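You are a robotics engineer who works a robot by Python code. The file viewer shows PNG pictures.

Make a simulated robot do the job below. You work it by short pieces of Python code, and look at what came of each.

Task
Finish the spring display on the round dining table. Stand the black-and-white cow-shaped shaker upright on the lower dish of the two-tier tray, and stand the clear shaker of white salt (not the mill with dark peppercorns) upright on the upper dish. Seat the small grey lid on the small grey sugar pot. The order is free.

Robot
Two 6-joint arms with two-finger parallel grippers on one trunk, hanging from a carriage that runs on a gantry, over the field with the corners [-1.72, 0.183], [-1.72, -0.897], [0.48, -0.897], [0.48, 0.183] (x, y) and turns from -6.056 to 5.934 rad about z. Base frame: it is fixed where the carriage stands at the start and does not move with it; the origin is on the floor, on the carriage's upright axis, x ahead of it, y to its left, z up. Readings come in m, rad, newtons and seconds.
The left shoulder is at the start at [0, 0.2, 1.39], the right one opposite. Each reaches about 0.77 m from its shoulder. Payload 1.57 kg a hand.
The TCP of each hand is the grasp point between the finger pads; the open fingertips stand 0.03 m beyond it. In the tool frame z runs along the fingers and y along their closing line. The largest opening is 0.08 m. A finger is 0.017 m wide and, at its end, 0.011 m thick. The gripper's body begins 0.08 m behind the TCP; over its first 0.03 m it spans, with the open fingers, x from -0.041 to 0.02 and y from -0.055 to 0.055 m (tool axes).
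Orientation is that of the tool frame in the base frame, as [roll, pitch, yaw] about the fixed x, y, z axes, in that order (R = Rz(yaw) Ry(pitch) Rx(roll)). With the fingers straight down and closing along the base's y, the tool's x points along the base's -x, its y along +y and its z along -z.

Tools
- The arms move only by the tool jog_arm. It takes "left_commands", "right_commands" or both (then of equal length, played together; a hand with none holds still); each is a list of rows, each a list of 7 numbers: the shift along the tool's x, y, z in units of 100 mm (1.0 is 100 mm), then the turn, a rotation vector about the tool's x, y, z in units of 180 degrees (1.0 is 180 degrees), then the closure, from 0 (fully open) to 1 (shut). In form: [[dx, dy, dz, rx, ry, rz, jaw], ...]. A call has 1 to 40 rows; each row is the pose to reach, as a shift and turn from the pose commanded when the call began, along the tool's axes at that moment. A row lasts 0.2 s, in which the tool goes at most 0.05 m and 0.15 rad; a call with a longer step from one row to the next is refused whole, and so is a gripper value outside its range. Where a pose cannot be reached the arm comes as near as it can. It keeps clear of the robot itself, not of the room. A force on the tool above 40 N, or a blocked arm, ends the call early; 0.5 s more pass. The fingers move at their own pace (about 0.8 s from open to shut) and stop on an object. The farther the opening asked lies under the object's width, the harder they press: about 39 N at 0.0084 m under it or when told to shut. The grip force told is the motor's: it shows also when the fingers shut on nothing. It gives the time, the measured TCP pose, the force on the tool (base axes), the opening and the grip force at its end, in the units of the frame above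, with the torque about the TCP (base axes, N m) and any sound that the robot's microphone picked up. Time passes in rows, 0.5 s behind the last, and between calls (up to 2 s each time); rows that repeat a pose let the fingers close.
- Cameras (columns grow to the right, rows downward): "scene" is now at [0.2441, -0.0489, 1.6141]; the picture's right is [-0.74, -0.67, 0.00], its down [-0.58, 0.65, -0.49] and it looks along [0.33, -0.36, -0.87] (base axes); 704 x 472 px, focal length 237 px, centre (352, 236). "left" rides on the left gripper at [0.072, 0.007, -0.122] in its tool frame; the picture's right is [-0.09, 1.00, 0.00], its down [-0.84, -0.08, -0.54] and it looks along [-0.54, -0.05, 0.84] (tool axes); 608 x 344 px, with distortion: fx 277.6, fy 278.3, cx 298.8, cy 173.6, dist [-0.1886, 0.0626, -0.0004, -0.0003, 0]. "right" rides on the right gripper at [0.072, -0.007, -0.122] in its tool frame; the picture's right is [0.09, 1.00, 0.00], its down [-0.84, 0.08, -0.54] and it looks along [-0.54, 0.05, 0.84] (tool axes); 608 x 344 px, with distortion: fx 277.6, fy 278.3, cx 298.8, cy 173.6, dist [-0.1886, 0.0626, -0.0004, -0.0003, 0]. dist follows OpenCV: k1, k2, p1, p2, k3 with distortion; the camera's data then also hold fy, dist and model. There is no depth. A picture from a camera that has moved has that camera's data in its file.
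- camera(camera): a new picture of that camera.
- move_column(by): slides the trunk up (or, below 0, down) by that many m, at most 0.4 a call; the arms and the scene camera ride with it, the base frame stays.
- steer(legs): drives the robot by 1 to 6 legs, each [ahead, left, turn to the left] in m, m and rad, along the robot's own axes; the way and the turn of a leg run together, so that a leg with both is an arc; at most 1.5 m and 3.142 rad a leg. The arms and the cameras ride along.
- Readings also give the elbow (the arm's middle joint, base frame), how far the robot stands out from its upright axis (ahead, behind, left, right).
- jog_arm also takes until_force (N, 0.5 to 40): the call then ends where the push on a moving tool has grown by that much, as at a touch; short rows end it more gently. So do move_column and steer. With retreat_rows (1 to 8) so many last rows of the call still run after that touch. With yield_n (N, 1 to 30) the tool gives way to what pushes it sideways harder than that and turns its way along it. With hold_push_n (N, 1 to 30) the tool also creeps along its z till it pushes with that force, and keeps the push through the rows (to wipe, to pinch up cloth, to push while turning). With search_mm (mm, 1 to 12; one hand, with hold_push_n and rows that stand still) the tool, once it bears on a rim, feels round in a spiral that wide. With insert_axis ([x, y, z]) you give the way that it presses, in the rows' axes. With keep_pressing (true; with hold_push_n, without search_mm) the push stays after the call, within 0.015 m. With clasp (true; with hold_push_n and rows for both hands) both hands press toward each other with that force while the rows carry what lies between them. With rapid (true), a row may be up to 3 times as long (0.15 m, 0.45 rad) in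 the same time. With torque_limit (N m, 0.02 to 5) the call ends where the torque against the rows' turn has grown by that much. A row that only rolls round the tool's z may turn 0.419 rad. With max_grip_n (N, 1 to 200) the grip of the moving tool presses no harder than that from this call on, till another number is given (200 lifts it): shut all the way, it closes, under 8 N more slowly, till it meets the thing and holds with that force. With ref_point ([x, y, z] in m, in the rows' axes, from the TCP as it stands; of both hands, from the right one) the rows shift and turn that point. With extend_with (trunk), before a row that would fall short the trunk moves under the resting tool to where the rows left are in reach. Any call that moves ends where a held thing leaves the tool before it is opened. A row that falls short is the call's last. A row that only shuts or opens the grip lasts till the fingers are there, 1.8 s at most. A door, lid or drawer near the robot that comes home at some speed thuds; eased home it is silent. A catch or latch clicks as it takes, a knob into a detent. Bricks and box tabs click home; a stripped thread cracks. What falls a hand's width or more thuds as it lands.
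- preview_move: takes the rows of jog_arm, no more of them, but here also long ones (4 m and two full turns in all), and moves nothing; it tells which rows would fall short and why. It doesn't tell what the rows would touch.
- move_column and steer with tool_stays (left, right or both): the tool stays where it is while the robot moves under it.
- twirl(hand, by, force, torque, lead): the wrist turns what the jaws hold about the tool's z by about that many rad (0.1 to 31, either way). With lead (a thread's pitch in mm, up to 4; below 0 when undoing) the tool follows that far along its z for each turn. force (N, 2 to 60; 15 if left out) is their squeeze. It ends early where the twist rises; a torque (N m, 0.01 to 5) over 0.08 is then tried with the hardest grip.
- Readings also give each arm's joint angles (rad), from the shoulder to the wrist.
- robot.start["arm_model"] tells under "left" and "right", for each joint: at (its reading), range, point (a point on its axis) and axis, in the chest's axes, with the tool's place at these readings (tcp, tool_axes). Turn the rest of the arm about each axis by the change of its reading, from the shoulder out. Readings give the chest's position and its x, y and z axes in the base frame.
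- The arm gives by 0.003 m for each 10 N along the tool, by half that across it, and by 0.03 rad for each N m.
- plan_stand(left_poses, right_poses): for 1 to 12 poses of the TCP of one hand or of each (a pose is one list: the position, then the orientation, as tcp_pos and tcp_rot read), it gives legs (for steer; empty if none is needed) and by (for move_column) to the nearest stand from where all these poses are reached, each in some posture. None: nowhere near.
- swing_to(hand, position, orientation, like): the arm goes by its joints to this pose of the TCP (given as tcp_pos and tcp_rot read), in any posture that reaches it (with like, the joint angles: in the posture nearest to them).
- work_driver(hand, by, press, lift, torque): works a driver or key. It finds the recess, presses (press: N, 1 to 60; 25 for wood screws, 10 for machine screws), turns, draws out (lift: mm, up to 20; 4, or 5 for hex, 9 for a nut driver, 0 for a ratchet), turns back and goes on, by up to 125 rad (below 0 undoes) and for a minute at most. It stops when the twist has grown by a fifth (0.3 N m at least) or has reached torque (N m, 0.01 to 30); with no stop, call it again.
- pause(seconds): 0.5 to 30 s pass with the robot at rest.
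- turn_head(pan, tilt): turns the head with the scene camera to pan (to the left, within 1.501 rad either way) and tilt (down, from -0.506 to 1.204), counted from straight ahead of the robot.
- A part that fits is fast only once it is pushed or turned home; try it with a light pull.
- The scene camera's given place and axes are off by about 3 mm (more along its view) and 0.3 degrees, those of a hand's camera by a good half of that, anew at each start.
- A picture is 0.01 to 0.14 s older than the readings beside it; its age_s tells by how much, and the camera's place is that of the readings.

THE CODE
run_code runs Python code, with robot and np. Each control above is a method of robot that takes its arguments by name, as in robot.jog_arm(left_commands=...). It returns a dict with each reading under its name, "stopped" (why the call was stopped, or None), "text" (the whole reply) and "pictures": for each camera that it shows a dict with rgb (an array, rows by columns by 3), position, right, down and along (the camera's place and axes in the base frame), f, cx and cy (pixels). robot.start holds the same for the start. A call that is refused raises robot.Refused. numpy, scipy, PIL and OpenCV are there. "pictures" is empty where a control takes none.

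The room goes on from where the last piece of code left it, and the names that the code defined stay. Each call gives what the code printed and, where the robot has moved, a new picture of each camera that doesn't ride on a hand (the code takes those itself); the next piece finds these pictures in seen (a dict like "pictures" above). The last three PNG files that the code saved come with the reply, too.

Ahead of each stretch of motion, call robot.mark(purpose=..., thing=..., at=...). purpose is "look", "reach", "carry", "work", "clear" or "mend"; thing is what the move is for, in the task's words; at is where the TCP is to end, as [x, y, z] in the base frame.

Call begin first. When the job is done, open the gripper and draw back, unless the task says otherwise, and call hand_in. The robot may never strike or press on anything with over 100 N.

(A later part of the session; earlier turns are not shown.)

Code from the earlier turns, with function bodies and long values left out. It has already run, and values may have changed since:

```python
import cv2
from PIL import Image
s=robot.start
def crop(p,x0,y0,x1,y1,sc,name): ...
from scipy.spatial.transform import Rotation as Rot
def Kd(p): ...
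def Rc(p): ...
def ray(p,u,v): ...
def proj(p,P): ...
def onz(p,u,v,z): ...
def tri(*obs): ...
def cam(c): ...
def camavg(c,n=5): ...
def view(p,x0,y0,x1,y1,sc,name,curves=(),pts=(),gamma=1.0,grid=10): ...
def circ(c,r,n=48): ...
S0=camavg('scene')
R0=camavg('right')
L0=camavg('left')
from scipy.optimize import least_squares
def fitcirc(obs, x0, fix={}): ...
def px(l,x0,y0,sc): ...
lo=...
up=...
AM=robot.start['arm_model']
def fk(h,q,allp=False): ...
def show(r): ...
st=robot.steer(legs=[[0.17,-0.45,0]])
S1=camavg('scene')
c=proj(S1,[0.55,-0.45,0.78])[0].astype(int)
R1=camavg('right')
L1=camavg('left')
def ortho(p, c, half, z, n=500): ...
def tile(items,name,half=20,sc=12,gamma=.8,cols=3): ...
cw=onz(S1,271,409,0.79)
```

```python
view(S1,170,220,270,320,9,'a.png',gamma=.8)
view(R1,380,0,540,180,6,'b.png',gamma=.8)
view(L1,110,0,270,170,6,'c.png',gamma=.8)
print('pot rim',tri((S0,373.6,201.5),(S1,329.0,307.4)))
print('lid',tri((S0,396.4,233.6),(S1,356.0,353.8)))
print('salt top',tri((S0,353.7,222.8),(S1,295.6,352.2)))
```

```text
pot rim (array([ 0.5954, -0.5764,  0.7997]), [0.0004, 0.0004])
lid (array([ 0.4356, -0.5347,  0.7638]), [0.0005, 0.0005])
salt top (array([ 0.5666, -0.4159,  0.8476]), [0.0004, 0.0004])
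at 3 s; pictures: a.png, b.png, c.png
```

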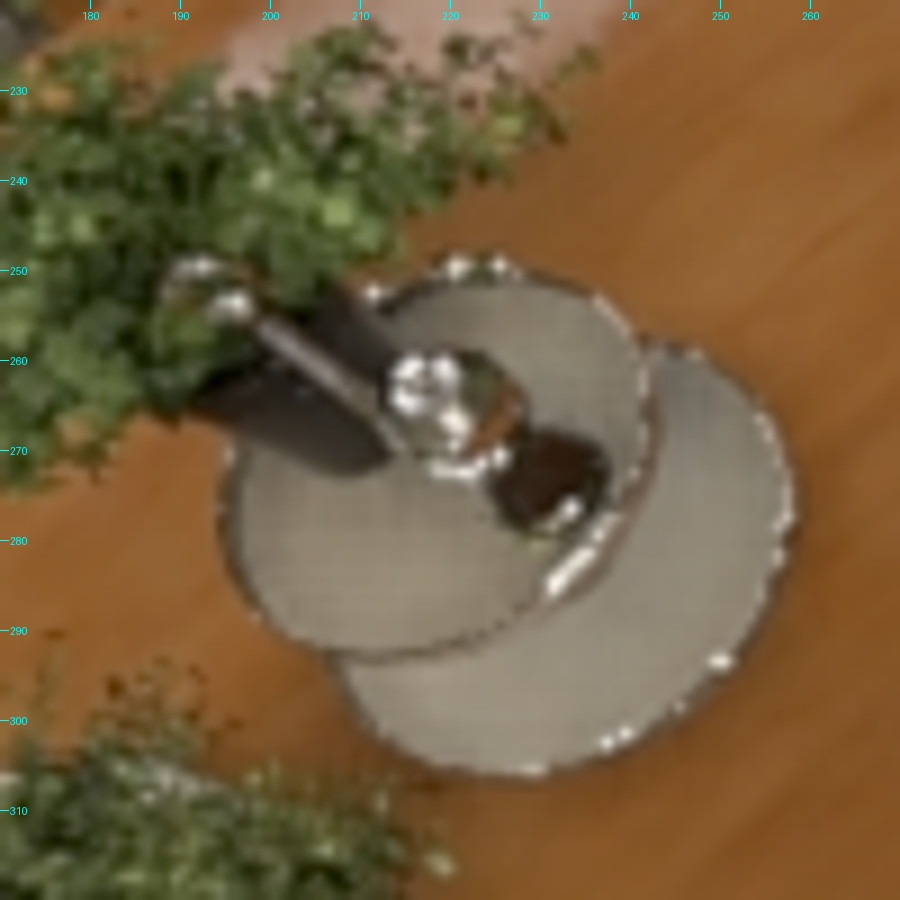

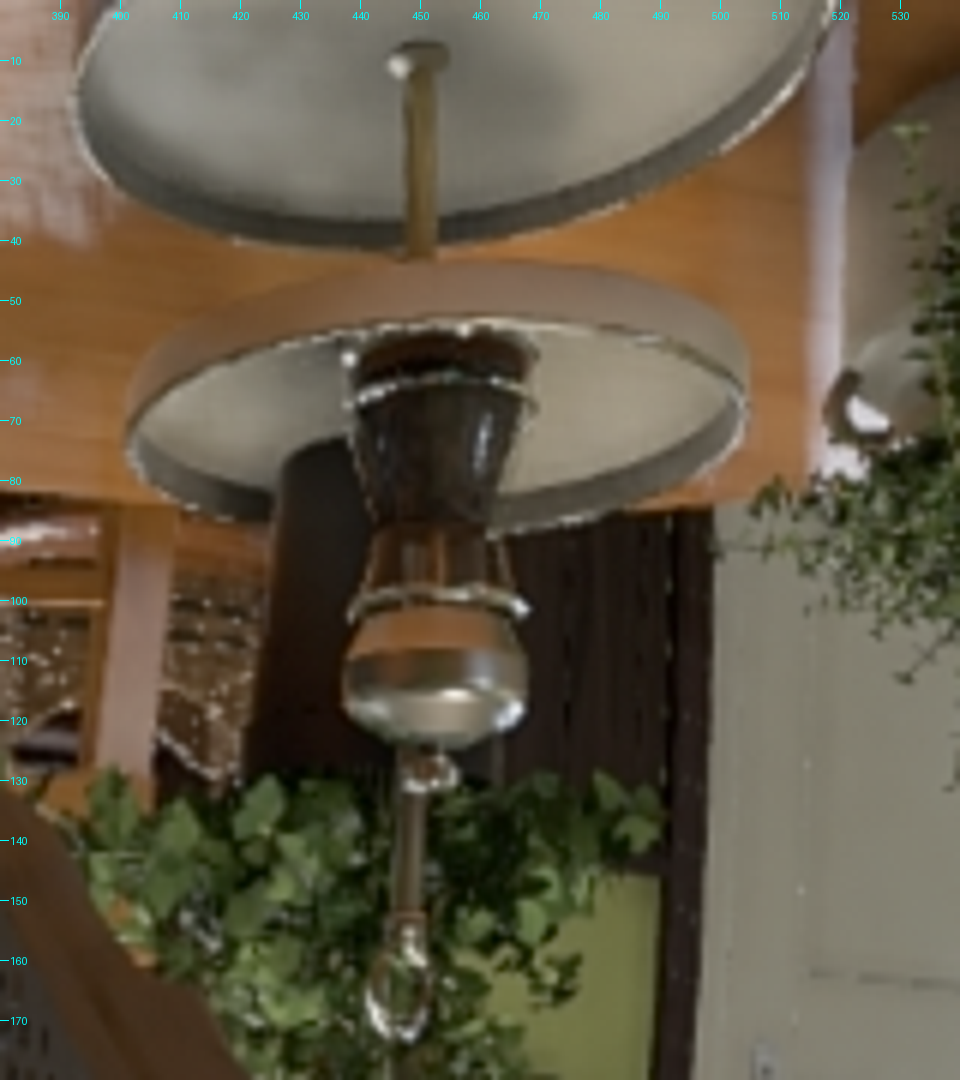

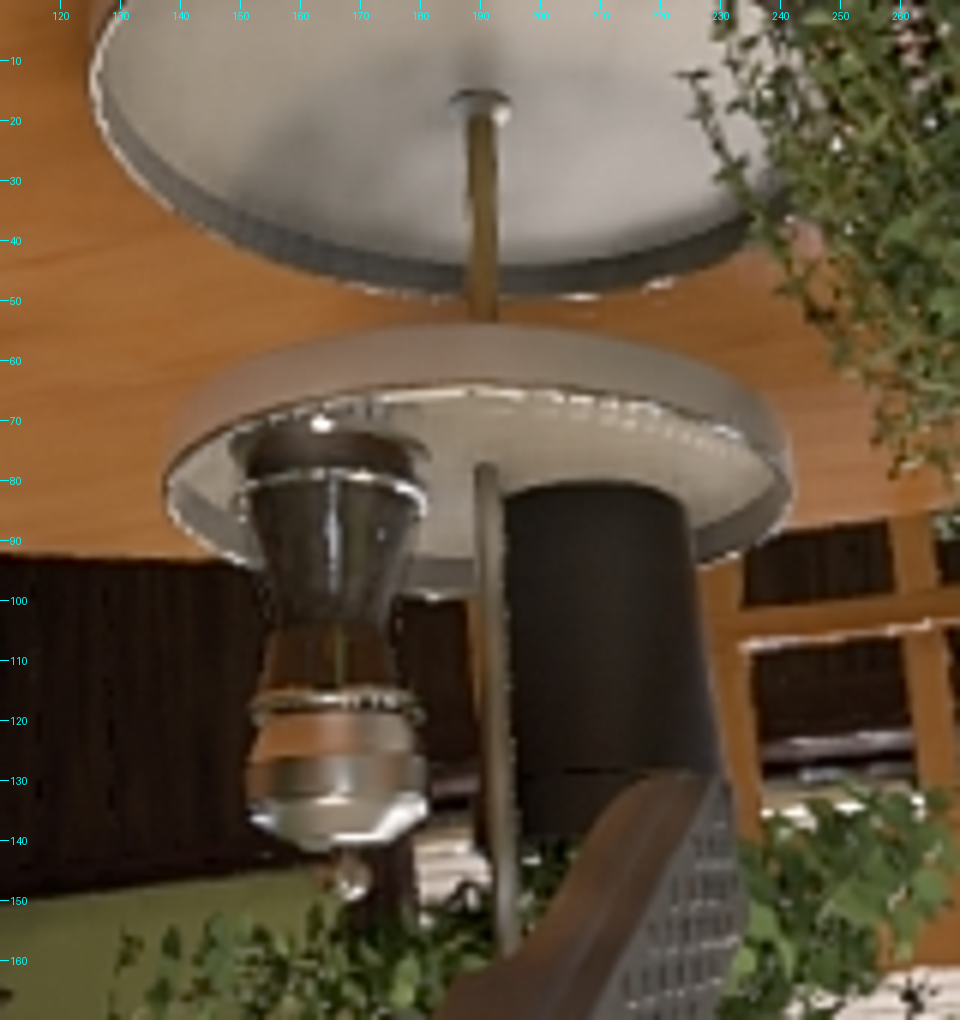

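```python
r1=lambda *l:px(l,380,0,6); l1=lambda *l:px(l,110,0,6); s1=lambda *l:px(l,170,220,9)
lo=fitcirc([(S1,s1((792,510),(765,420),(725,662),(620,745),(530,772),(400,745),(350,690))),
 (R1,r1((74,105),(95,30),(105,180),(240,240),(350,248),(600,207),(760,120),(830,20))),
 (L1,l1((94,80),(110,10),(150,190),(250,255),(390,291),(580,297),(660,284)))],[.93,-.41,.77,.09])
up=fitcirc([(S1,s1((226,520),(258,618),(370,656),(500,628),(600,530),(646,380),(600,298),(500,266))),
 (R1,r1((128,448),(180,388),(330,336),(560,321),(690,355),(745,410),(700,475),(570,522),(210,513))),
 (L1,l1((166,490),(240,422),(460,381),(650,397),(790,480),(740,555),(440,598),(220,558)))],[.93,-.41,.87,.075])
print(lo,up)
print('rod base',tri((R1,*r1((419,60))[0]),(L1,*l1((481,108))[0]),(S0,293.4,188.6)))
print('mill knob',tri((R1,*r1((430,772))[0]),(L1,*l1((345,880))[0])))
print('mill ring',tri((R1,*r1((440,402))[0]),(L1,*l1((333,498))[0])))
def zat(p,u,v,c,r):
    zs=np.linspace(.7,1.05,3501);o,d=ray(p,u,v);P=o+np.outer((zs-o[2])/d[2],d);e=np.linalg.norm(P[:,:2]-c[:2],axis=1)
    if r==0: return P[np.argmin(e)]
    i=np.where(e<=r)[0];return P[i[0]],P[i[-1]]
print('upper floor',zat(L1,*l1((487,466))[0],up[0],0.003))
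print('upper underside',zat(L1,*l1((470,324))[0],up[0],up[0][3]),zat(R1,*r1((480,258))[0],up[0],up[0][3]))
print('lower floor',zat(L1,*l1((520,264))[0],lo[0],lo[0][3]-.002),zat(R1,*r1((370,218))[0],lo[0],lo[0][3]-.002))
print('upper floor far',zat(L1,*l1((440,560))[0],up[0],up[0][3]-.002))
print('vase',fitcirc([(L1,l1((510,497),(600,482),(680,500))),(R1,r1((285,460),(330,438))),(S1,s1((350,475),(300,462),(385,462)))],[.97,-.385,.864,.028],{2:.864}))
for q in [(680,75),(700,130),(760,250),(830,380),(880,460)]: print('leaf',[onz(L1,*l1(q)[0],z) for z in (.8,.84,.88)])
print('leafS',onz(S1,219,316,.8),onz(S1,222,329,.8),onz(S1,212,308,.8))
```

```text
(array([ 0.9405, -0.4067,  0.7722,  0.0932]), 0.75) (array([ 0.9397, -0.4062,  0.8733,  0.0766]), 0.87)
rod base (array([ 0.9369, -0.4074,  0.7639]), [0.0018, 0.0029, 0.0034])
mill knob (array([ 0.8998, -0.4274,  0.9685]), [0.0001, 0.0001])
mill ring (array([ 0.9   , -0.4268,  0.8798]), [0.0, 0.0])
upper floor (array([ 0.9424, -0.4068,  0.8608]), array([ 0.9375, -0.4046,  0.8628]))
upper underside (array([ 1.0084, -0.4397,  0.7888]), array([ 0.8687, -0.3778,  0.8588])) (array([ 0.9942, -0.3523,  0.7863]), array([ 0.8696, -0.4365,  0.8593]))
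lower floor (array([ 1.0283, -0.4314,  0.7614]), array([ 0.8606, -0.3632,  0.8515])) (array([ 1.0246, -0.3719,  0.762 ]), array([ 0.8695, -0.4636,  0.855 ]))
upper floor far (array([ 1.0013, -0.448 ,  0.8634]), array([ 0.8681, -0.3856,  0.9092]))
vase (array([ 0.9809, -0.3948,  0.864 ,  0.0267]), 0.43)
leaf [array([ 0.8831, -0.3346,  0.8   ]), array([ 0.8221, -0.3167,  0.84  ]), array([ 0.7611, -0.2987,  0.88  ])]
leaf [array([ 0.9062, -0.337 ,  0.8   ]), array([ 0.8409, -0.3186,  0.84  ]), array([ 0.7757, -0.3003,  0.88  ])]
leaf [array([ 0.9682, -0.3392,  0.8   ]), array([ 0.8917, -0.3204,  0.84  ]), array([ 0.8151, -0.3016,  0.88  ])]
leaf [array([ 1.0603, -0.3408,  0.8   ]), array([ 0.9668, -0.3218,  0.84  ]), array([ 0.8734, -0.3027,  0.88  ])]
leaf [array([ 1.1374, -0.3398,  0.8   ]), array([ 1.0299, -0.3209,  0.84  ]), array([ 0.9224, -0.302 ,  0.88  ])]
leafS [ 0.8455 -0.3121  0.8   ] [ 0.803  -0.2961  0.8   ] [ 0.8857 -0.3107  0.8   ]
at 3 s; pictures: none, as the robot has not moved
```

```python
TC=np.array([0.9395,-0.4066])
def ori(th,psi,roll=0):
    return Rot.from_euler('z',psi).as_matrix()@Rot.from_euler('y',np.pi-th).as_matrix()@Rot.from_euler('z',roll).as_matrix()
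def now():
    global st
    r=robot.camera(camera='scene')
    if 'left_tcp_pos' in r: st=r
    return st
def pose(h,r=None):
    r=r or st; return np.array(r[h+'_tcp_pos']),Rot.from_euler('xyz',r[h+'_tcp_rot']).as_matrix()
IDX=[0,1,3,4,5,6]
def ik(h,P,R,base=None,q0=None):
    if base is None: C=np.array(st['chest position']);A=np.array(st['chest axes']).T
    else: C=np.array(base[:3]);A=Rot.from_euler('z',base[3]).as_matrix()
    Pl=A.T@(np.array(P)-C);Rl=A.T@R
    rg=np.array(AM[h]['range'])[IDX]
    q=np.array(st[h+'_joint angles'] if q0 is None else q0,float)
    def f(y):
        q[IDX]=y;p,r=fk(h,q);return np.r_[p-Pl,0.2*cv2.Rodrigues(r@Rl.T)[0].ravel()]
    r=least_squares(f,np.clip(q[IDX],rg[:,0]+1e-3,rg[:,1]-1e-3),bounds=(rg[:,0],rg[:,1]),diff_step=None,jac=lambda y:np.array([(f(y+1e-3*e)-f(y-1e-3*e))/2e-3 for e in np.eye(6)]).T,max_nfev=40)
    q[IDX]=r.x;return q.copy(),float(np.linalg.norm(r.fun)),fk(h,q,True)[2]@A.T+C
print(now()['time'],ori(1,0))
for th in (0,.15,.3,.45,.6):
    print(th)
    for P in [(.436,-.535,.79),(.42,-.54,.85),(.595,-.576,.83),(.595,-.576,.86)]:
        q,e,pts=ik('right',P,ori(th,.3));print('  ',P,q.round(2),round(e,4),pts[3].round(3))
```

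```text
3.0 [[-0.5403  0.      0.8415]
 [ 0.      1.      0.    ]
 [-0.8415  0.     -0.5403]]
0
   (0.436, -0.535, 0.79) [-0.4   0.    0.    1.18  0.   -0.96  0.1 ] 0.0611 [ 0.206 -0.633  1.088]
   (0.42, -0.54, 0.85) [-0.41 -0.29  0.    1.66  0.   -0.96  0.11] 0.0941 [ 0.125 -0.668  1.09 ]
   (0.595, -0.576, 0.83) [-0.16  0.85  0.    0.11  0.   -0.96 -0.13] 0.0017 [ 0.421 -0.605  1.217]
   (0.595, -0.576, 0.86) [-0.16  0.93  0.    0.03  0.   -0.96 -0.13] 0.0148 [ 0.432 -0.603  1.235]
0.15
   (0.436, -0.535, 0.79) [-0.41 -0.1   0.    1.36 -0.02 -0.96  0.12] 0.0378 [ 0.178 -0.645  1.086]
   (0.42, -0.54, 0.85) [-0.41 -0.32  0.    1.72 -0.02 -0.96  0.12] 0.068 [ 0.117 -0.672  1.092]
   (0.595, -0.576, 0.83) [-0.15  0.74  0.    0.32  0.03 -0.96 -0.16] 0.0182 [ 0.399 -0.612  1.189]
   (0.595, -0.576, 0.86) [-0.15  0.92  0.    0.03  0.03 -0.91 -0.17] 0.0302 [ 0.432 -0.607  1.234]
0.3
   (0.436, -0.535, 0.79) [-0.43 -0.15  0.    1.46 -0.04 -0.96  0.15] 0.0133 [ 0.163 -0.652  1.086]
   (0.42, -0.54, 0.85) [-0.43 -0.34  0.    1.78 -0.04 -0.96  0.14] 0.0417 [ 0.111 -0.676  1.094]
   (0.595, -0.576, 0.83) [-0.14  0.37  0.    0.94  0.06 -0.96 -0.18] 0.0198 [ 0.312 -0.627  1.12 ]
   (0.595, -0.576, 0.86) [-0.14  0.28  0.    1.11  0.05 -0.96 -0.17] 0.0413 [ 0.29  -0.63   1.109]
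0.45
   (0.436, -0.535, 0.79) [-0.45 -0.21  0.    1.51 -0.09 -0.86  0.2 ] 0.0 [ 0.147 -0.66   1.087]
   (0.42, -0.54, 0.85) [-0.46 -0.36  0.    1.83 -0.08 -0.96  0.18] 0.0155 [ 0.107 -0.68   1.095]
   (0.595, -0.576, 0.83) [-0.12  0.24  0.    1.17  0.09 -0.96 -0.21] 0.0006 [ 0.277 -0.634  1.104]
   (0.595, -0.576, 0.86) [-0.13  0.18  0.    1.3   0.09 -0.96 -0.2 ] 0.0191 [ 0.261 -0.635  1.099]
0.6
   (0.436, -0.535, 0.79) [-0.48 -0.27  0.    1.48 -0.18 -0.63  0.3 ] 0.0 [ 0.13  -0.669  1.09 ]
   (0.42, -0.54, 0.85) [-0.5  -0.4   0.    1.84 -0.15 -0.86  0.27] 0.0 [ 0.098 -0.688  1.098]
   (0.595, -0.576, 0.83) [-0.11  0.15  0.    1.22  0.15 -0.78 -0.27] 0.0 [ 0.252 -0.638  1.096]
   (0.595, -0.576, 0.86) [-0.11  0.12  0.    1.39  0.13 -0.92 -0.24] 0.0 [ 0.243 -0.639  1.094]
at 3 s; pictures: none, as the robot has not moved
```

```python
from scipy.interpolate import PchipInterpolator
print('chair corner',tri((S0,511,234),(S1,501,408)))
CH=np.array([onz(S1,u,v,.97) for u,v in [(495,405),(503,411),(497,440),(487,470)]]);print(CH)
JAW={'left':0.,'right':0.}
def jw(o): return float(np.clip(1-o/0.08,0,1))
def path(h,wps,n=None,v=0.035,w=0.11,start=None,ease=True):
    # wps: (P,R or None,jaw or None); returns list of (P,R,jaw)
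    P0,R0_=start or pose(h);X=[np.r_[P0,0,0,0,JAW[h]]]
    for P,R,j in wps:
        rv=X[-1][3:6] if R is None else Rot.from_matrix(R@R0_.T).as_rotvec()
        X.append(np.r_[P,rv,X[-1][6] if j is None else j])
    X=np.array(X);D=np.diff(X,axis=0)
    d=np.maximum(np.maximum(np.linalg.norm(D[:,:3],axis=1)/v,np.linalg.norm(D[:,3:6],axis=1)/w),1e-3);T=np.r_[0,np.cumsum(d)]
    n=n or max(2,int(np.ceil(T[-1]*1.15))+1)
    u=np.arange(1,n+1)/n
    if ease:u=0.35*u+0.65*(3*u**2-2*u**3)
    Y=PchipInterpolator(T,X,axis=0)(u*T[-1])
    return [(y[:3],Rot.from_rotvec(y[3:6]).as_matrix()@R0_,float(np.clip(y[6],0,1))) for y in Y]
def rows(h,pp):
    P0,R0_=pose(h)
    return [list(map(float,np.r_[R0_.T@(P-P0)*10,Rot.from_matrix(R0_.T@R).as_rotvec()/np.pi,j])) for P,R,j in pp]
def run(paths,**kw):
    global st
    st=robot.jog_arm(**{h+'_commands':rows(h,pp) for h,pp in paths.items()},**kw)
    for h,pp in paths.items():
        JAW[h]=pp[-1][2]; rep(h)
    return st
def rep(h):
    print(h,'stop:',st['stopped'],{k[len(h)+1:]:np.array(st[k]).tolist() for k in st if k.startswith(h)},'chest',st['chest position'])
    ex=[k for k in st if k not in robot.start]
    if ex: print({k:st[k] for k in ex})
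def prev(paths): print(robot.preview_move(**{h+'_commands':rows(h,pp) for h,pp in paths.items()})['text'])
def chk(h,pp,base=None,q=None,step=2):
    for P,R,j in pp[::-1][::step][::-1]:
        q,e,pts=ik(h,P,R,base,q);print(P.round(3),q.round(2),round(e,3),'elb',pts[3].round(2),'j5',pts[4].round(2),'j6',pts[5].round(2))
LID=np.array([.4356,-.5347,.764]);Rl=ori(.6,.3)
pre=LID+[0,0,.012]-0.075*Rl[:,2];print(pre)
pp=path('right',[(pre,Rl,0)])
chk('right',pp);prev({'right':pp})
```

```text
chair corner (array([ 0.1204, -0.6608,  0.965 ]), [0.0005, 0.0005])
[[ 0.1345 -0.6559  0.97  ]
 [ 0.1165 -0.6576  0.97  ]
 [ 0.1041 -0.6022  0.97  ]
 [ 0.098  -0.545   0.97  ]]
[ 0.3951 -0.5472  0.8379]
[ 0.666 -0.637  1.023] [-0.01  0.14  0.    1.8   0.01 -0.96 -0.01] 0.002 elb [ 0.25 -0.65  1.1 ] j5 [ 0.33 -0.64  1.09] j6 [ 0.48 -0.64  1.15]
[ 0.624 -0.623  0.994] [-0.04  0.01  0.    1.87  0.01 -0.96 -0.03] 0.003 elb [ 0.21 -0.64  1.09] j5 [ 0.29 -0.64  1.08] j6 [ 0.44 -0.63  1.13]
[ 0.571 -0.605  0.958] [-0.1  -0.13  0.    1.93  0.01 -0.96 -0.03] 0.001 elb [ 0.17 -0.65  1.09] j5 [ 0.25 -0.64  1.07] j6 [ 0.4  -0.62  1.11]
[ 0.515 -0.587  0.92 ] [-0.18 -0.26  0.    1.95 -0.01 -0.92 -0.  ] 0.0 elb [ 0.13 -0.65  1.09] j5 [ 0.21 -0.64  1.06] j6 [ 0.36 -0.61  1.08]
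[ 0.463 -0.57   0.884] [-0.29 -0.37  0.    1.92 -0.07 -0.86  0.09] 0.0 elb [ 0.1  -0.67  1.1 ] j5 [ 0.17 -0.65  1.06] j6 [ 0.32 -0.6   1.06]
[ 0.421 -0.556  0.855] [-0.44 -0.44  0.    1.87 -0.14 -0.81  0.23] 0.0 elb [ 0.09 -0.69  1.1 ] j5 [ 0.15 -0.66  1.06] j6 [ 0.29 -0.59  1.04]
[ 0.395 -0.547  0.838] [-0.55 -0.46  0.    1.83 -0.2  -0.79  0.35] 0.0 elb [ 0.08 -0.7   1.1 ] j5 [ 0.14 -0.67  1.06] j6 [ 0.27 -0.58  1.02]
every row is in reach
at 3 s; pictures: scene
```

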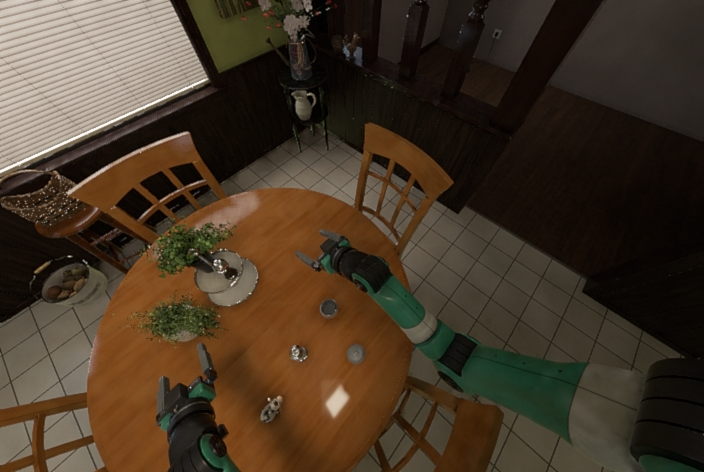

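```python
robot.mark(purpose='reach',thing='small grey lid',at=pre.tolist())
run({'right':pp})
R2=camavg('right')
view(R2,0,0,608,344,2,'b.png',grid=50,pts=[LID,[.5954,-.5764,.7997],[.5666,-.4159,.8476]])
tile([(R2,LID),(R2,[.52,-.268,.79])],'a.png',half=60,sc=7,cols=2)
```

```text
right stop: None {'tcp_pos': [0.3965, -0.5448, 0.8383], 'tcp_rot': [-3.137, 0.607, -2.838], 'ft_force': [0.1, 0.1, 0.0], 'moment': [0.0, -0.03, -0.02], 'opening': 0.08, 'grasp_force': 0.0, 'joint angles': [-0.552, -0.459, 0.0, 1.82, -0.213, -0.782, 0.361], 'elbow': [0.0856, -0.699, 1.1082], "joints allow a turn about the tool's z of": [2.618, -3.316]} chest [0.1734, -0.4474, 1.3905]
{"right joints allow a turn about the tool's z of": [2.618, -3.316]}
[240  37]
[396 146]
at 6 s; pictures: scene, b.png, a.png
```

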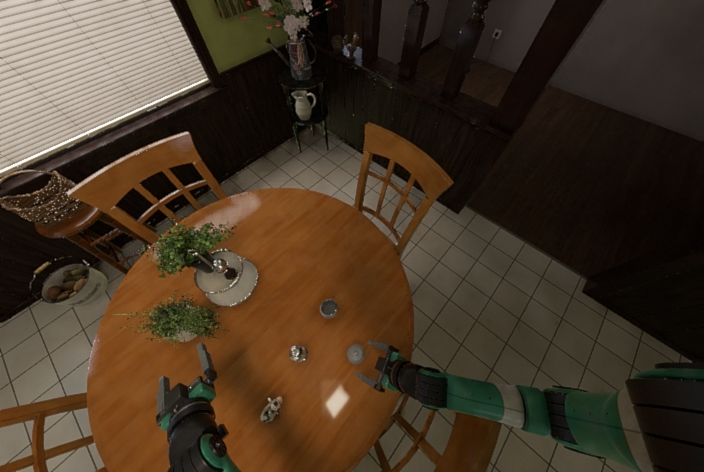

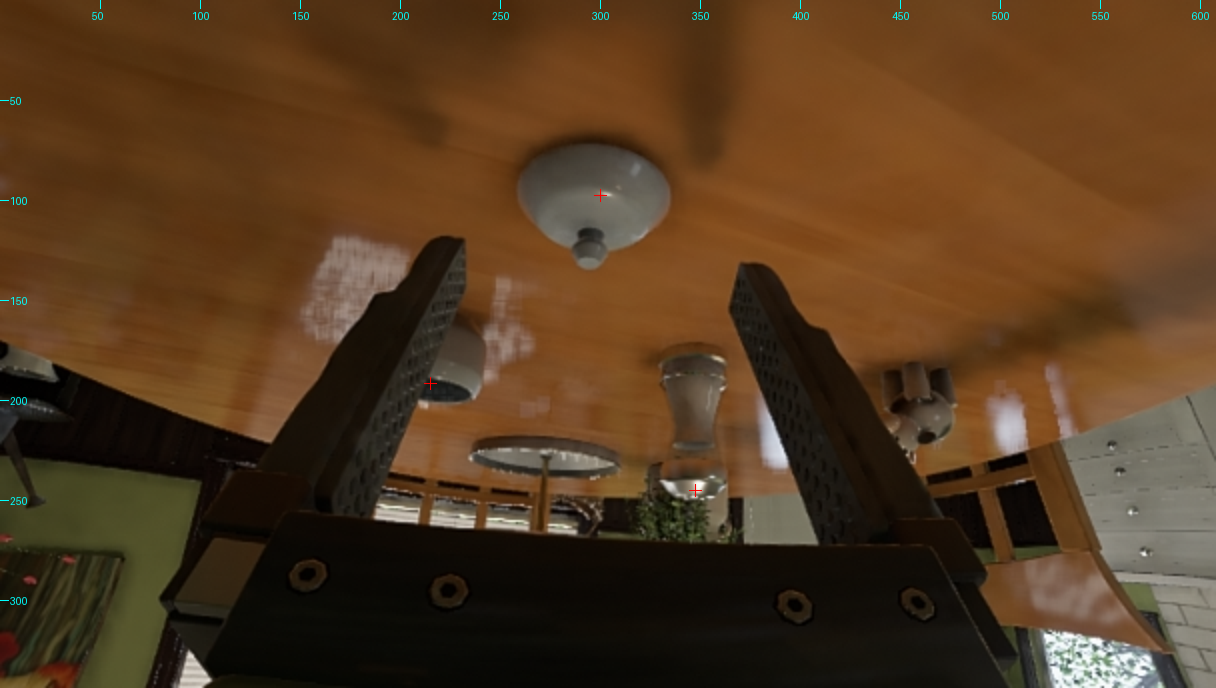

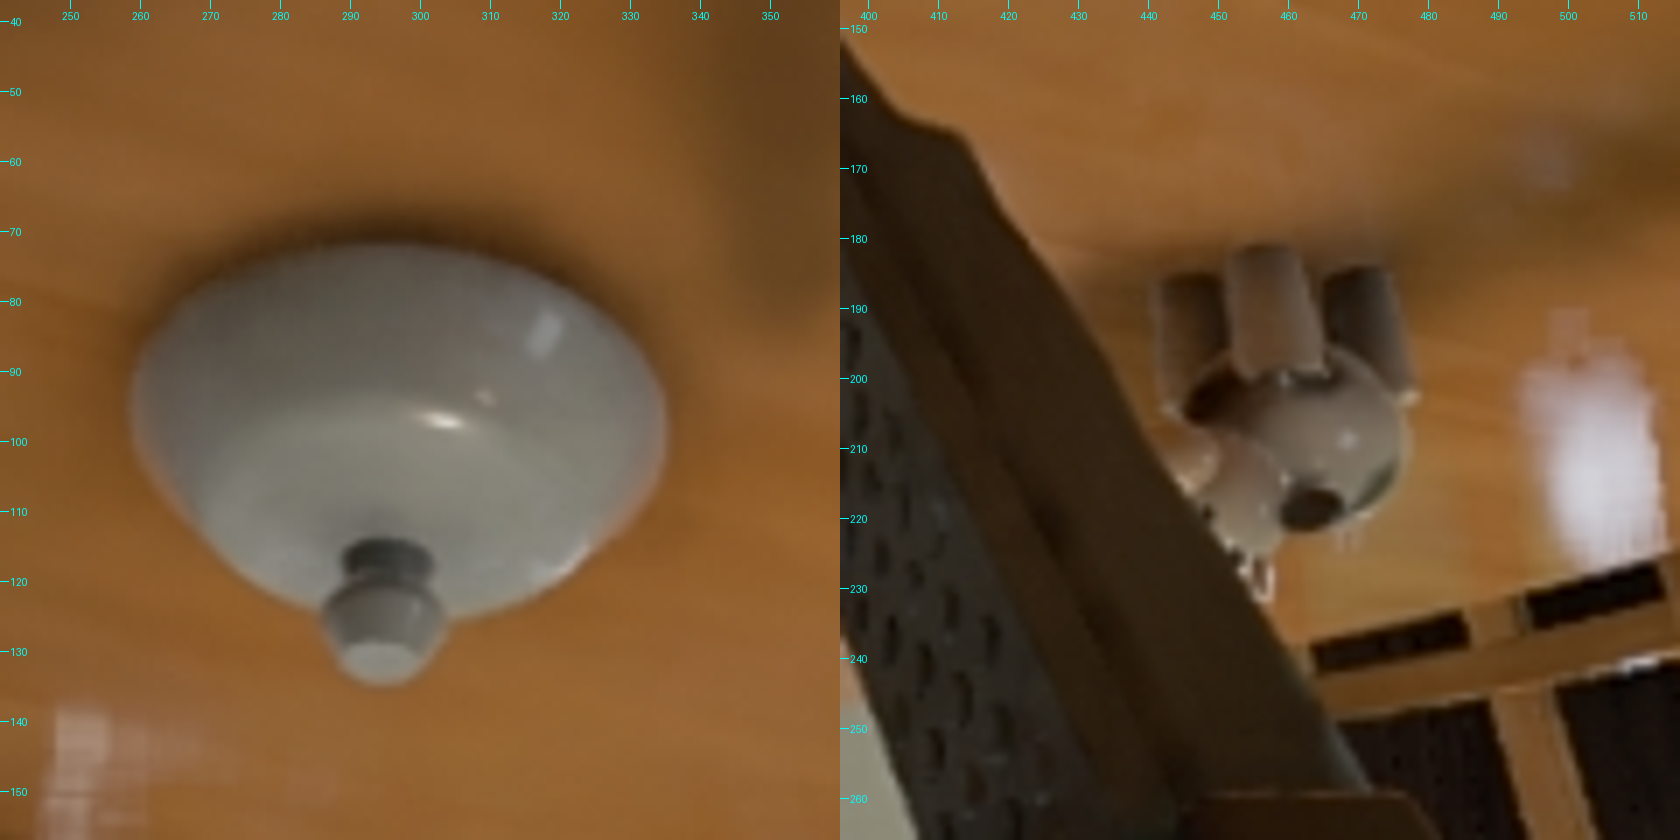

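```python
r2=lambda *l:px(l,240,37,7)
S2=camavg('scene')
lidobs=[(R2,r2((131,410),(160,335),(250,270),(385,242),(520,268),(620,335),(667,420),(655,478),(145,465))),
 (S1,px([(741,495),(806,424),(868,495),(806,569),(760,447),(850,545)],241,283,7)),
 (S0,px([(640-480,725-480),(725-480,652-480),(812-480,730-480),(725-480,808-480)],376,213,12))]
lf=fitcirc(lidobs,[.436,-.535,.762,.027]);print(lf)
for z in (.757,.76,.763):print(fitcirc(lidobs[:1],[.436,-.535,.762,.027],{2:z}))
c=lf[0]
print('knob top',zat(R2,*r2((381,662))[0],c,0),'knob wide',zat(R2,*r2((384,618))[0],c,0),'neck base',zat(R2,*r2((387,562))[0],c,0))
k=zat(R2,*r2((384,618))[0],c,0);print('knob dia',np.linalg.norm(onz(R2,*r2((322,614))[0],k[2])-onz(R2,*r2((447,620))[0],k[2])))
P,R=pose('right')
def ony(p,u,v,y,P,R):
    o,d=ray(p,u,v);o=R.T@(o-P);d=R.T@d;return o+d*(y-o[1])/d[1]
for u,v,y in [(232.5,119,-.04),(233,140,-.04),(369,132,.04),(364.5,153,.04),(185,257,-.04),(165,247,-.04),(411,271,.04),(434,262,.04)]:print(ony(R2,u,v,y,P,R))
for q in [(1265,245),(1190,275),(1360,267)]: print('foot',onz(R2,396+(q[0]-840)/7,146+q[1]/7,.757))
print('horn',tri((R2,396+(1255-840)/7,146+600/7),(S1,274,404)))
print('back',zat(R2,396+(1320-840)/7,146+530/7,np.array([.52,-.262]),0))
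view(R2,200,140,400,280,7,'b.png',gamma=.7,curves=[circ([.5954,-.5764,.7997],.027),circ([.5666,-.4159,.757],.021),circ([*TC,.773],.092)])
tile([(R2,[.52,-.268,.79])],'a.png',half=35,sc=14,cols=1,gamma=.6)
```

```text
(array([ 0.4369, -0.5369,  0.765 ,  0.0291]), 0.53)
(array([ 0.4468, -0.5337,  0.757 ,  0.0309]), 0.42)
(array([ 0.4431, -0.5349,  0.76  ,  0.0302]), 0.42)
(array([ 0.4394, -0.5362,  0.763 ,  0.0295]), 0.42)
knob top [ 0.4369 -0.537   0.7939] knob wide [ 0.4369 -0.537   0.7886] neck base [ 0.437  -0.5371  0.7817]
knob dia 0.012902764841828245
[ 0.0138 -0.04    0.0212]
[ 0.001  -0.04    0.0209]
[0.0091 0.04   0.0307]
[-0.005   0.04    0.0298]
[-0.0015 -0.04   -0.0625]
[ 0.0142 -0.04   -0.0723]
[-0.0043  0.04   -0.0605]
[ 0.0103  0.04   -0.0685]
foot [ 0.5091 -0.2744  0.757 ]
foot [ 0.5283 -0.2744  0.757 ]
foot [ 0.5076 -0.2467  0.757 ]
horn (array([ 0.5159, -0.2881,  0.8269]), [0.0032, 0.0032])
back [ 0.517  -0.2595  0.8105]
[421 171]
at 6 s; pictures: b.png, a.png
```

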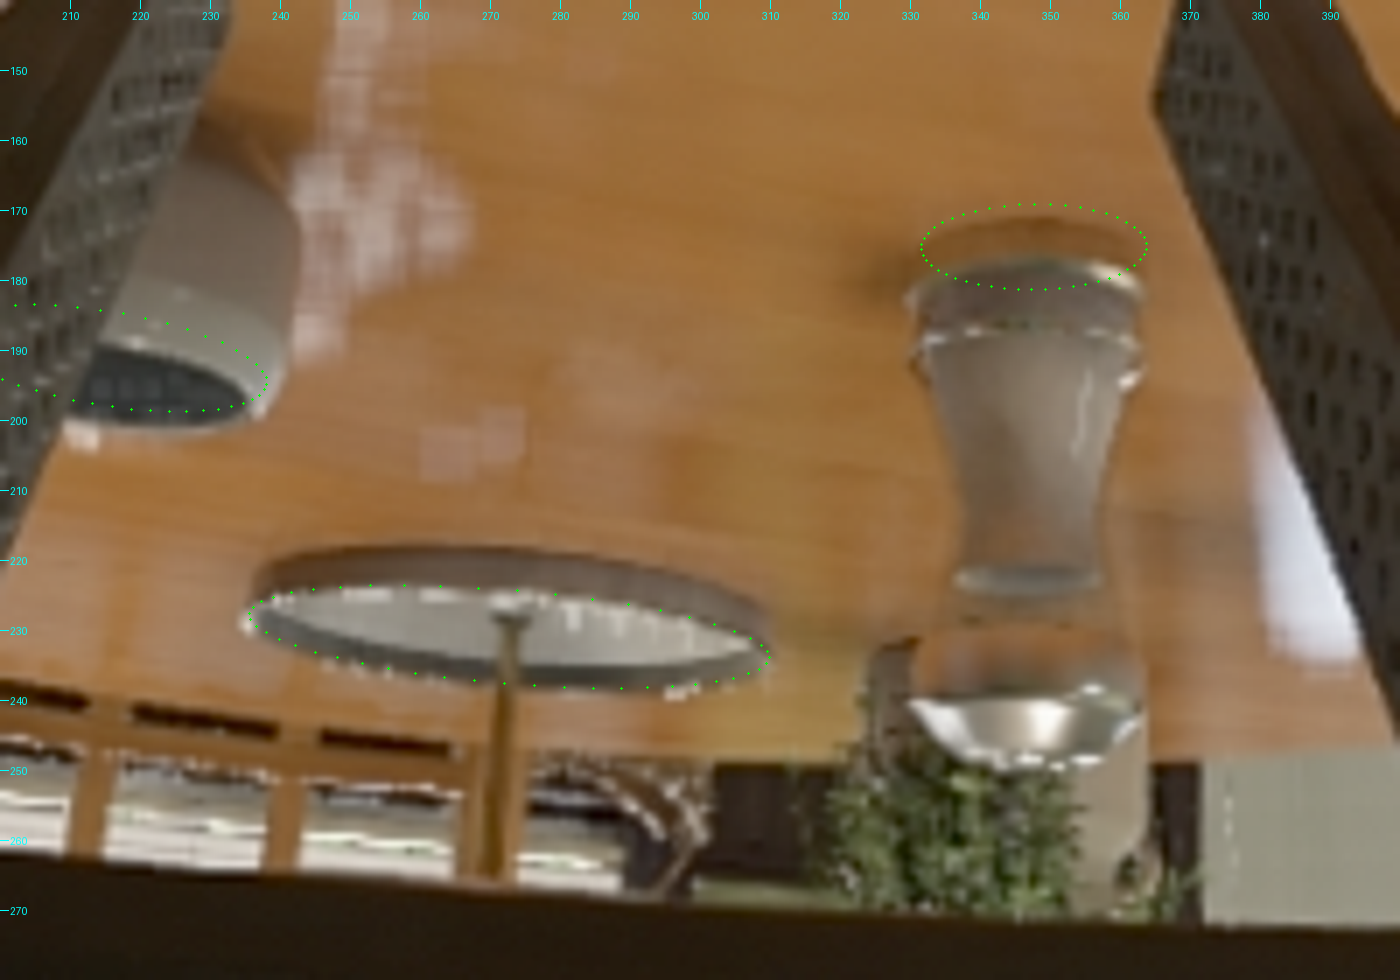

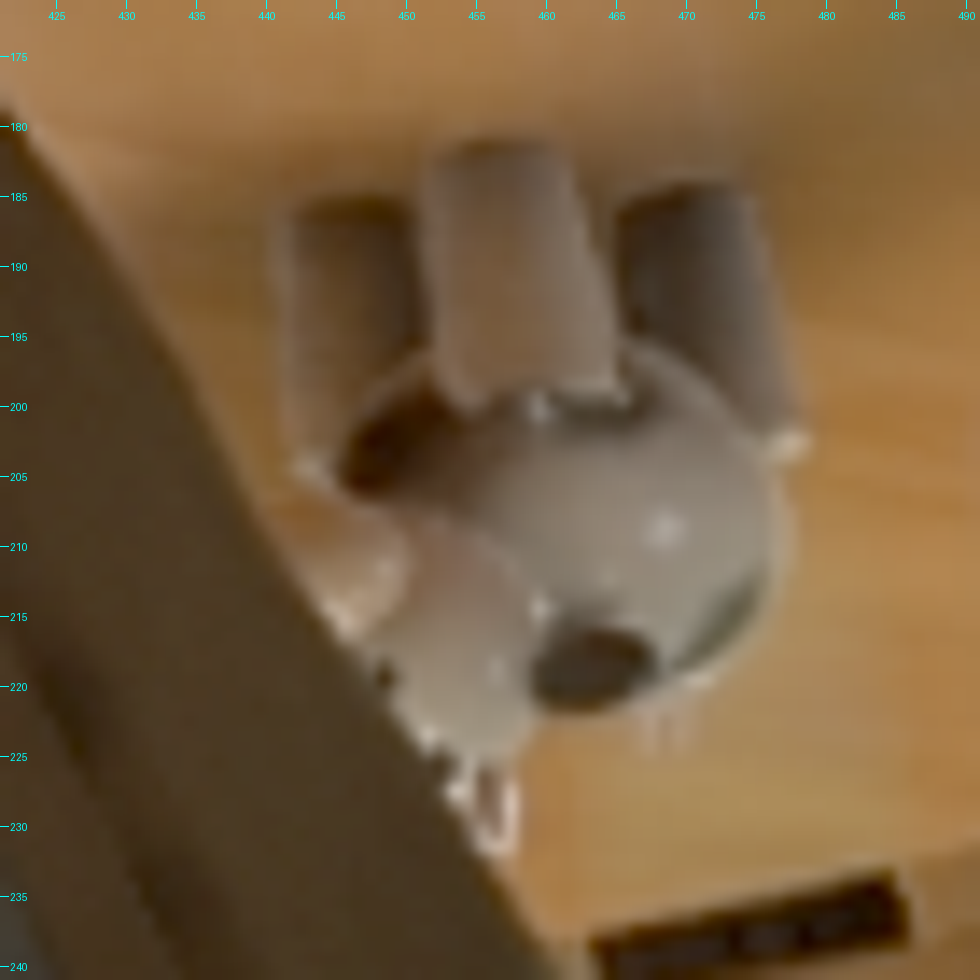

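```python
KN=np.array([.437,-.537,.7886])
g=KN-Rl@np.array([.004,-.001,.025]);print(g)
robot.mark(purpose='reach',thing='small grey lid',at=g.tolist())
run({'right':path('right',[(g,Rl,jw(.03))],n=6)},max_grip_n=15)
R3=camavg('right')
view(R3,220,60,380,200,7,'b.png',gamma=.7,curves=[circ(c[:3],c[3])],pts=[KN])
view(R3,0,0,608,344,2,'a.png',grid=50)
```

```text
[ 0.4264 -0.5392  0.8115]
right stop: None {'tcp_pos': [0.4268, -0.5401, 0.8111], 'tcp_rot': [3.133, 0.597, -2.847], 'ft_force': [-0.4, -0.4, 0.5], 'moment': [-0.01, 0.02, 0.05], 'opening': 0.0479, 'grasp_force': 0.0, 'joint angles': [-0.463, -0.335, 0.0, 1.628, -0.136, -0.707, 0.246], 'elbow': [0.1114, -0.6767, 1.0945], "joints allow a turn about the tool's z of": [2.793, -3.142]} chest [0.1733, -0.4474, 1.3905]
{"right joints allow a turn about the tool's z of": [2.793, -3.142]}
at 8 s; pictures: scene, b.png, a.png
```

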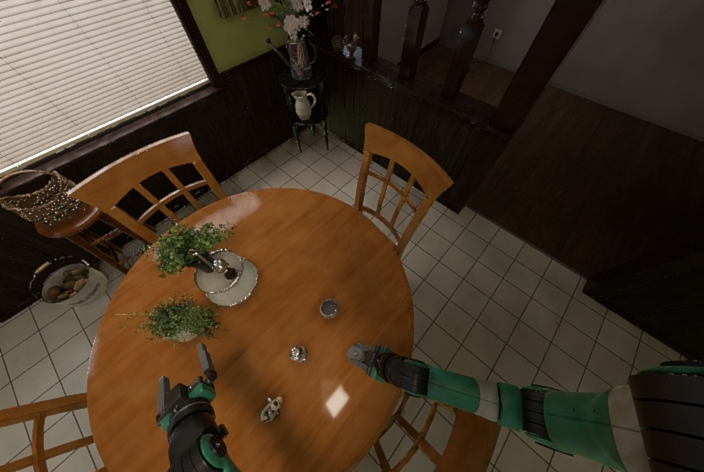

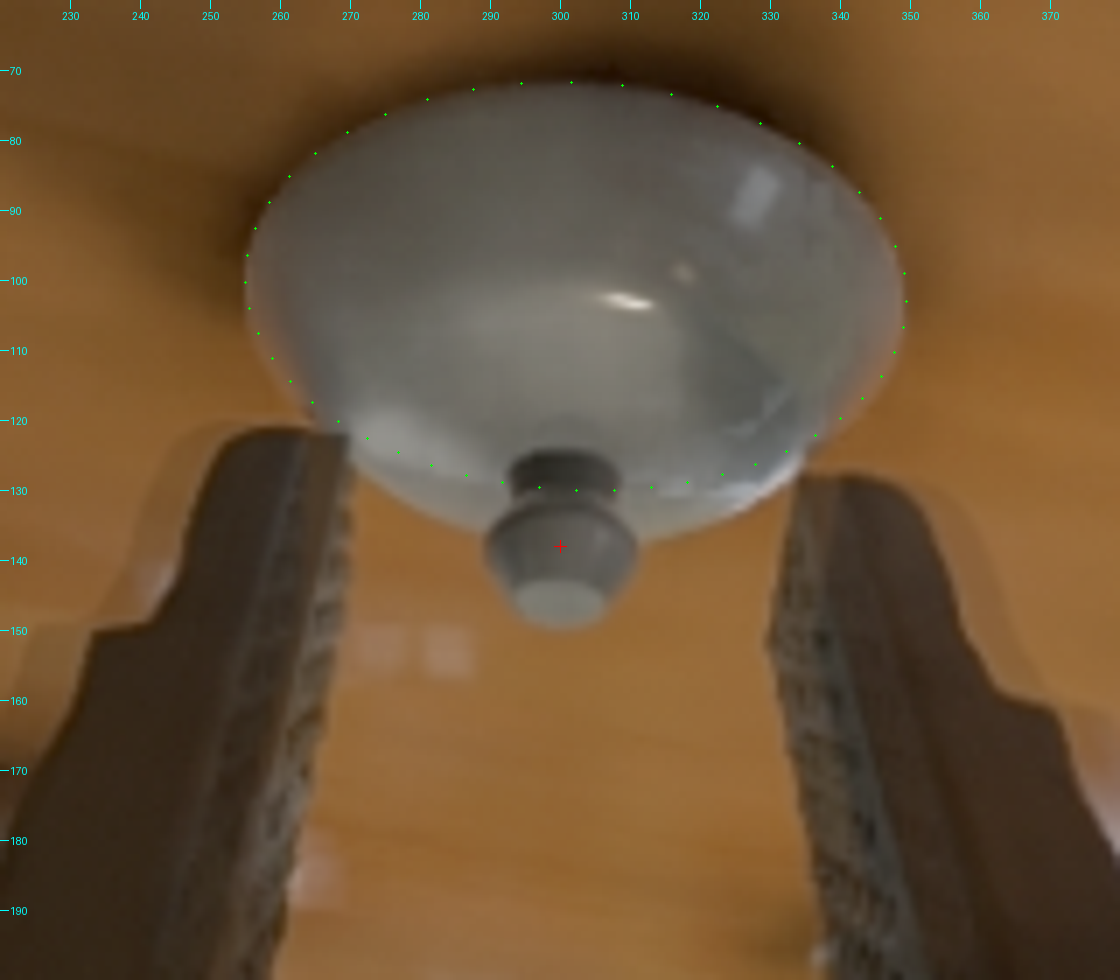

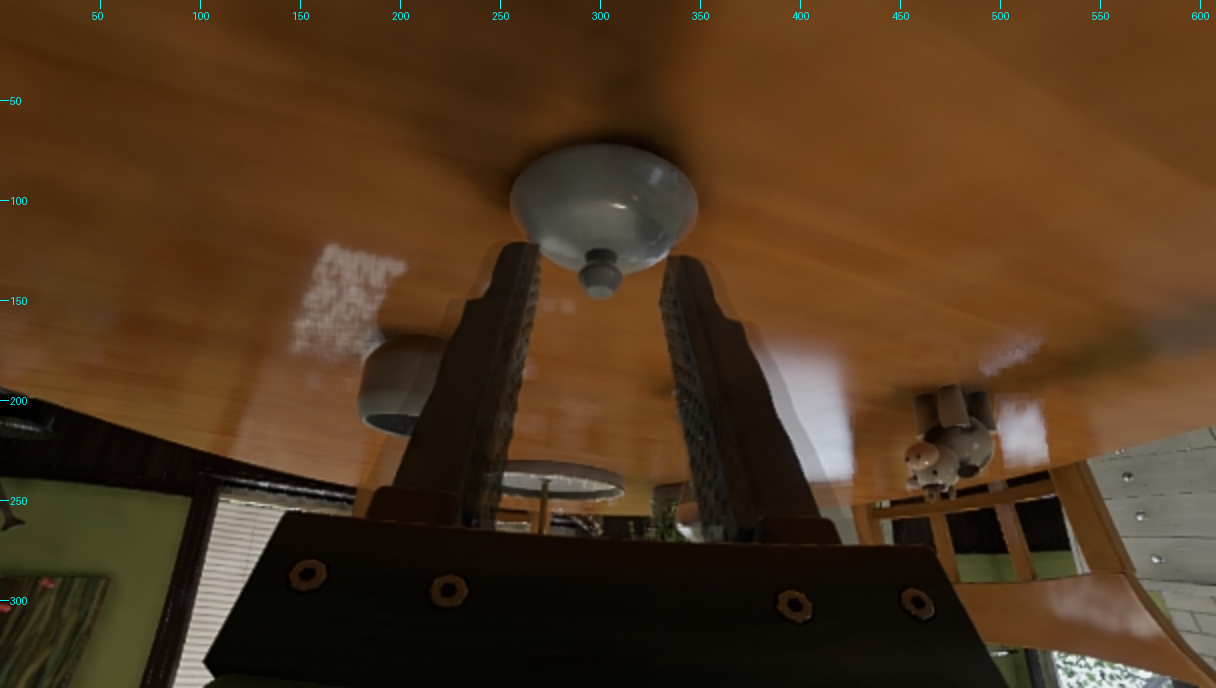

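```python
R3=camavg('right');now();rep('right')
P,R=pose('right');o=st['right_opening']/2
tips=[P+R@np.array([x,y,.03]) for x in(-.0085,.0085) for y in(-o,o)]
view(R3,250,100,350,180,11,'b.png',gamma=.6,pts=[KN]+tips)
print(R.T@(KN-P))
tile([(R3,[.52,-.268,.79]),(R3,[.595,-.576,.78])],'a.png',half=40,sc=10,cols=2,gamma=.6)
```

```text
right stop: None {'tcp_pos': [0.4268, -0.5401, 0.8111], 'tcp_rot': [3.133, 0.597, -2.847], 'ft_force': [-0.4, -0.4, 0.5], 'moment': [-0.01, 0.02, 0.05], 'opening': 0.0479, 'grasp_force': 0.0, 'joint angles': [-0.463, -0.335, 0.0, 1.628, -0.136, -0.707, 0.246], 'elbow': [0.1114, -0.6767, 1.0945], "joints allow a turn about the tool's z of": [2.793, -3.142]} chest [0.1733, -0.4474, 1.3905]
{"right joints allow a turn about the tool's z of": [2.793, -3.142]}
[ 0.0038 -0.0002  0.0246]
[435 181]
[171 151]
at 8 s; pictures: b.png, a.png
```

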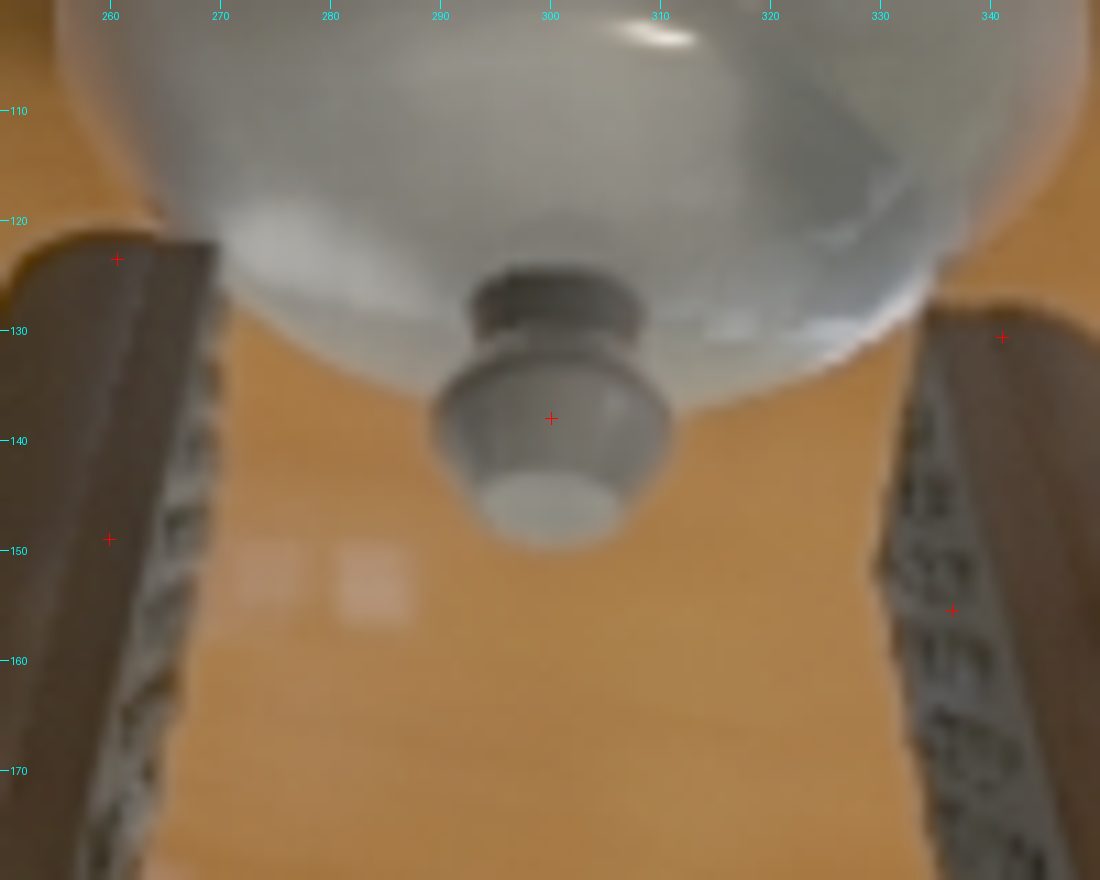

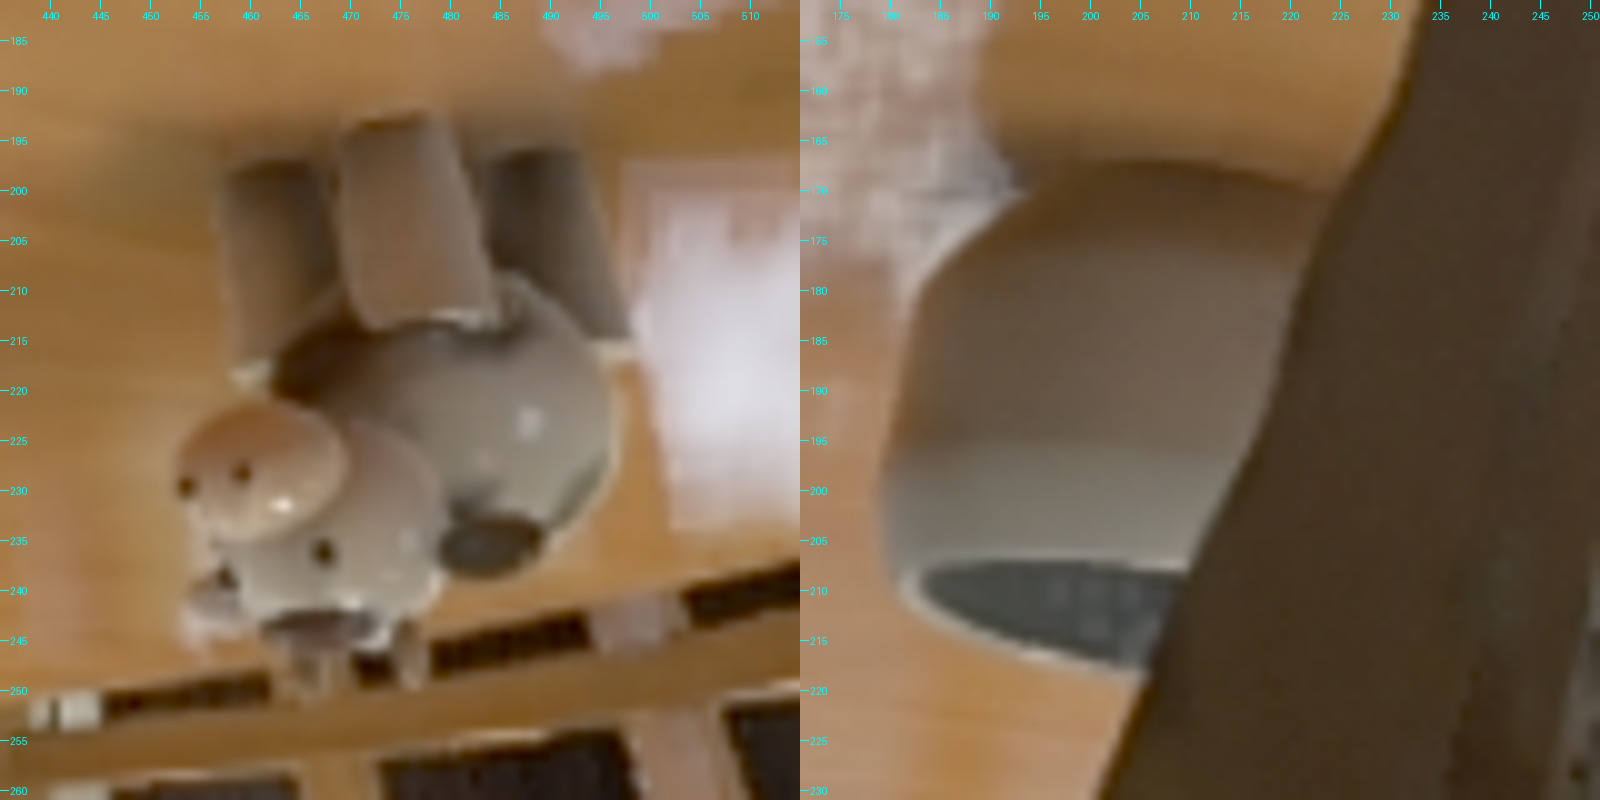

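```python
potobs=[(R3,px([(915-800,580),(950-800,565),(1050-800,559),(1170-800,569),(960-800,622),(1050-800,652),(1135-800,668)],171,151,10)),
 (R2,px([(100,346),(170,360),(225,383),(250,407),(220,423),(150,427),(80,420)],200,140,7)),
 (S1,px([(1107-960,685-480),(1200-960,583-480),(1288-960,675-480),(1197-960,763-480),(1135-960,612-480),(1262-960,612-480),(1133-960,742-480)],309,291,12)),
 (S0,px([(176,678-480),(248,623-480),(320,685-480),(248,732-480)],353,185,12))]
pf=fitcirc(potobs,[.595,-.576,.803,.025]);print(pf)
robot.mark(purpose='reach',thing='small grey lid',at=(P+[.0015,.0005,-.0005]).tolist())
g2=P+[.0015,.0005,-.0005]
run({'right':[(g2,R,1.),(g2,R,1.),(g2,R,1.),(g2,R,1.)]},max_grip_n=15)
R4=camavg('right')
view(R4,220,60,380,200,7,'b.png',gamma=.7,curves=[circ(c[:3],c[3])],pts=[KN])
```

```text
(array([ 0.5962, -0.5765,  0.8036,  0.0246]), 0.37)
right stop: None {'tcp_pos': [0.428, -0.54, 0.8105], 'tcp_rot': [3.133, 0.599, -2.847], 'ft_force': [0.3, -0.2, 0.6], 'mean force': [-0.22, 0.06, -0.08], 'moment': [0.0, -0.02, -0.02], 'opening': 0.0109, 'grasp_force': 11.6, 'joint angles': [-0.466, -0.333, 0.0, 1.627, -0.14, -0.707, 0.25], 'elbow': [0.1141, -0.6764, 1.092], "joints allow a turn about the tool's z of": [2.793, -3.142]} chest [0.1734, -0.4474, 1.3905]
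{'left_mean force': [0.21, 0.24, 0.03], 'right_mean force': [-0.22, 0.06, -0.08], "right joints allow a turn about the tool's z of": [2.793, -3.142]}
at 10 s; pictures: scene, b.png
```

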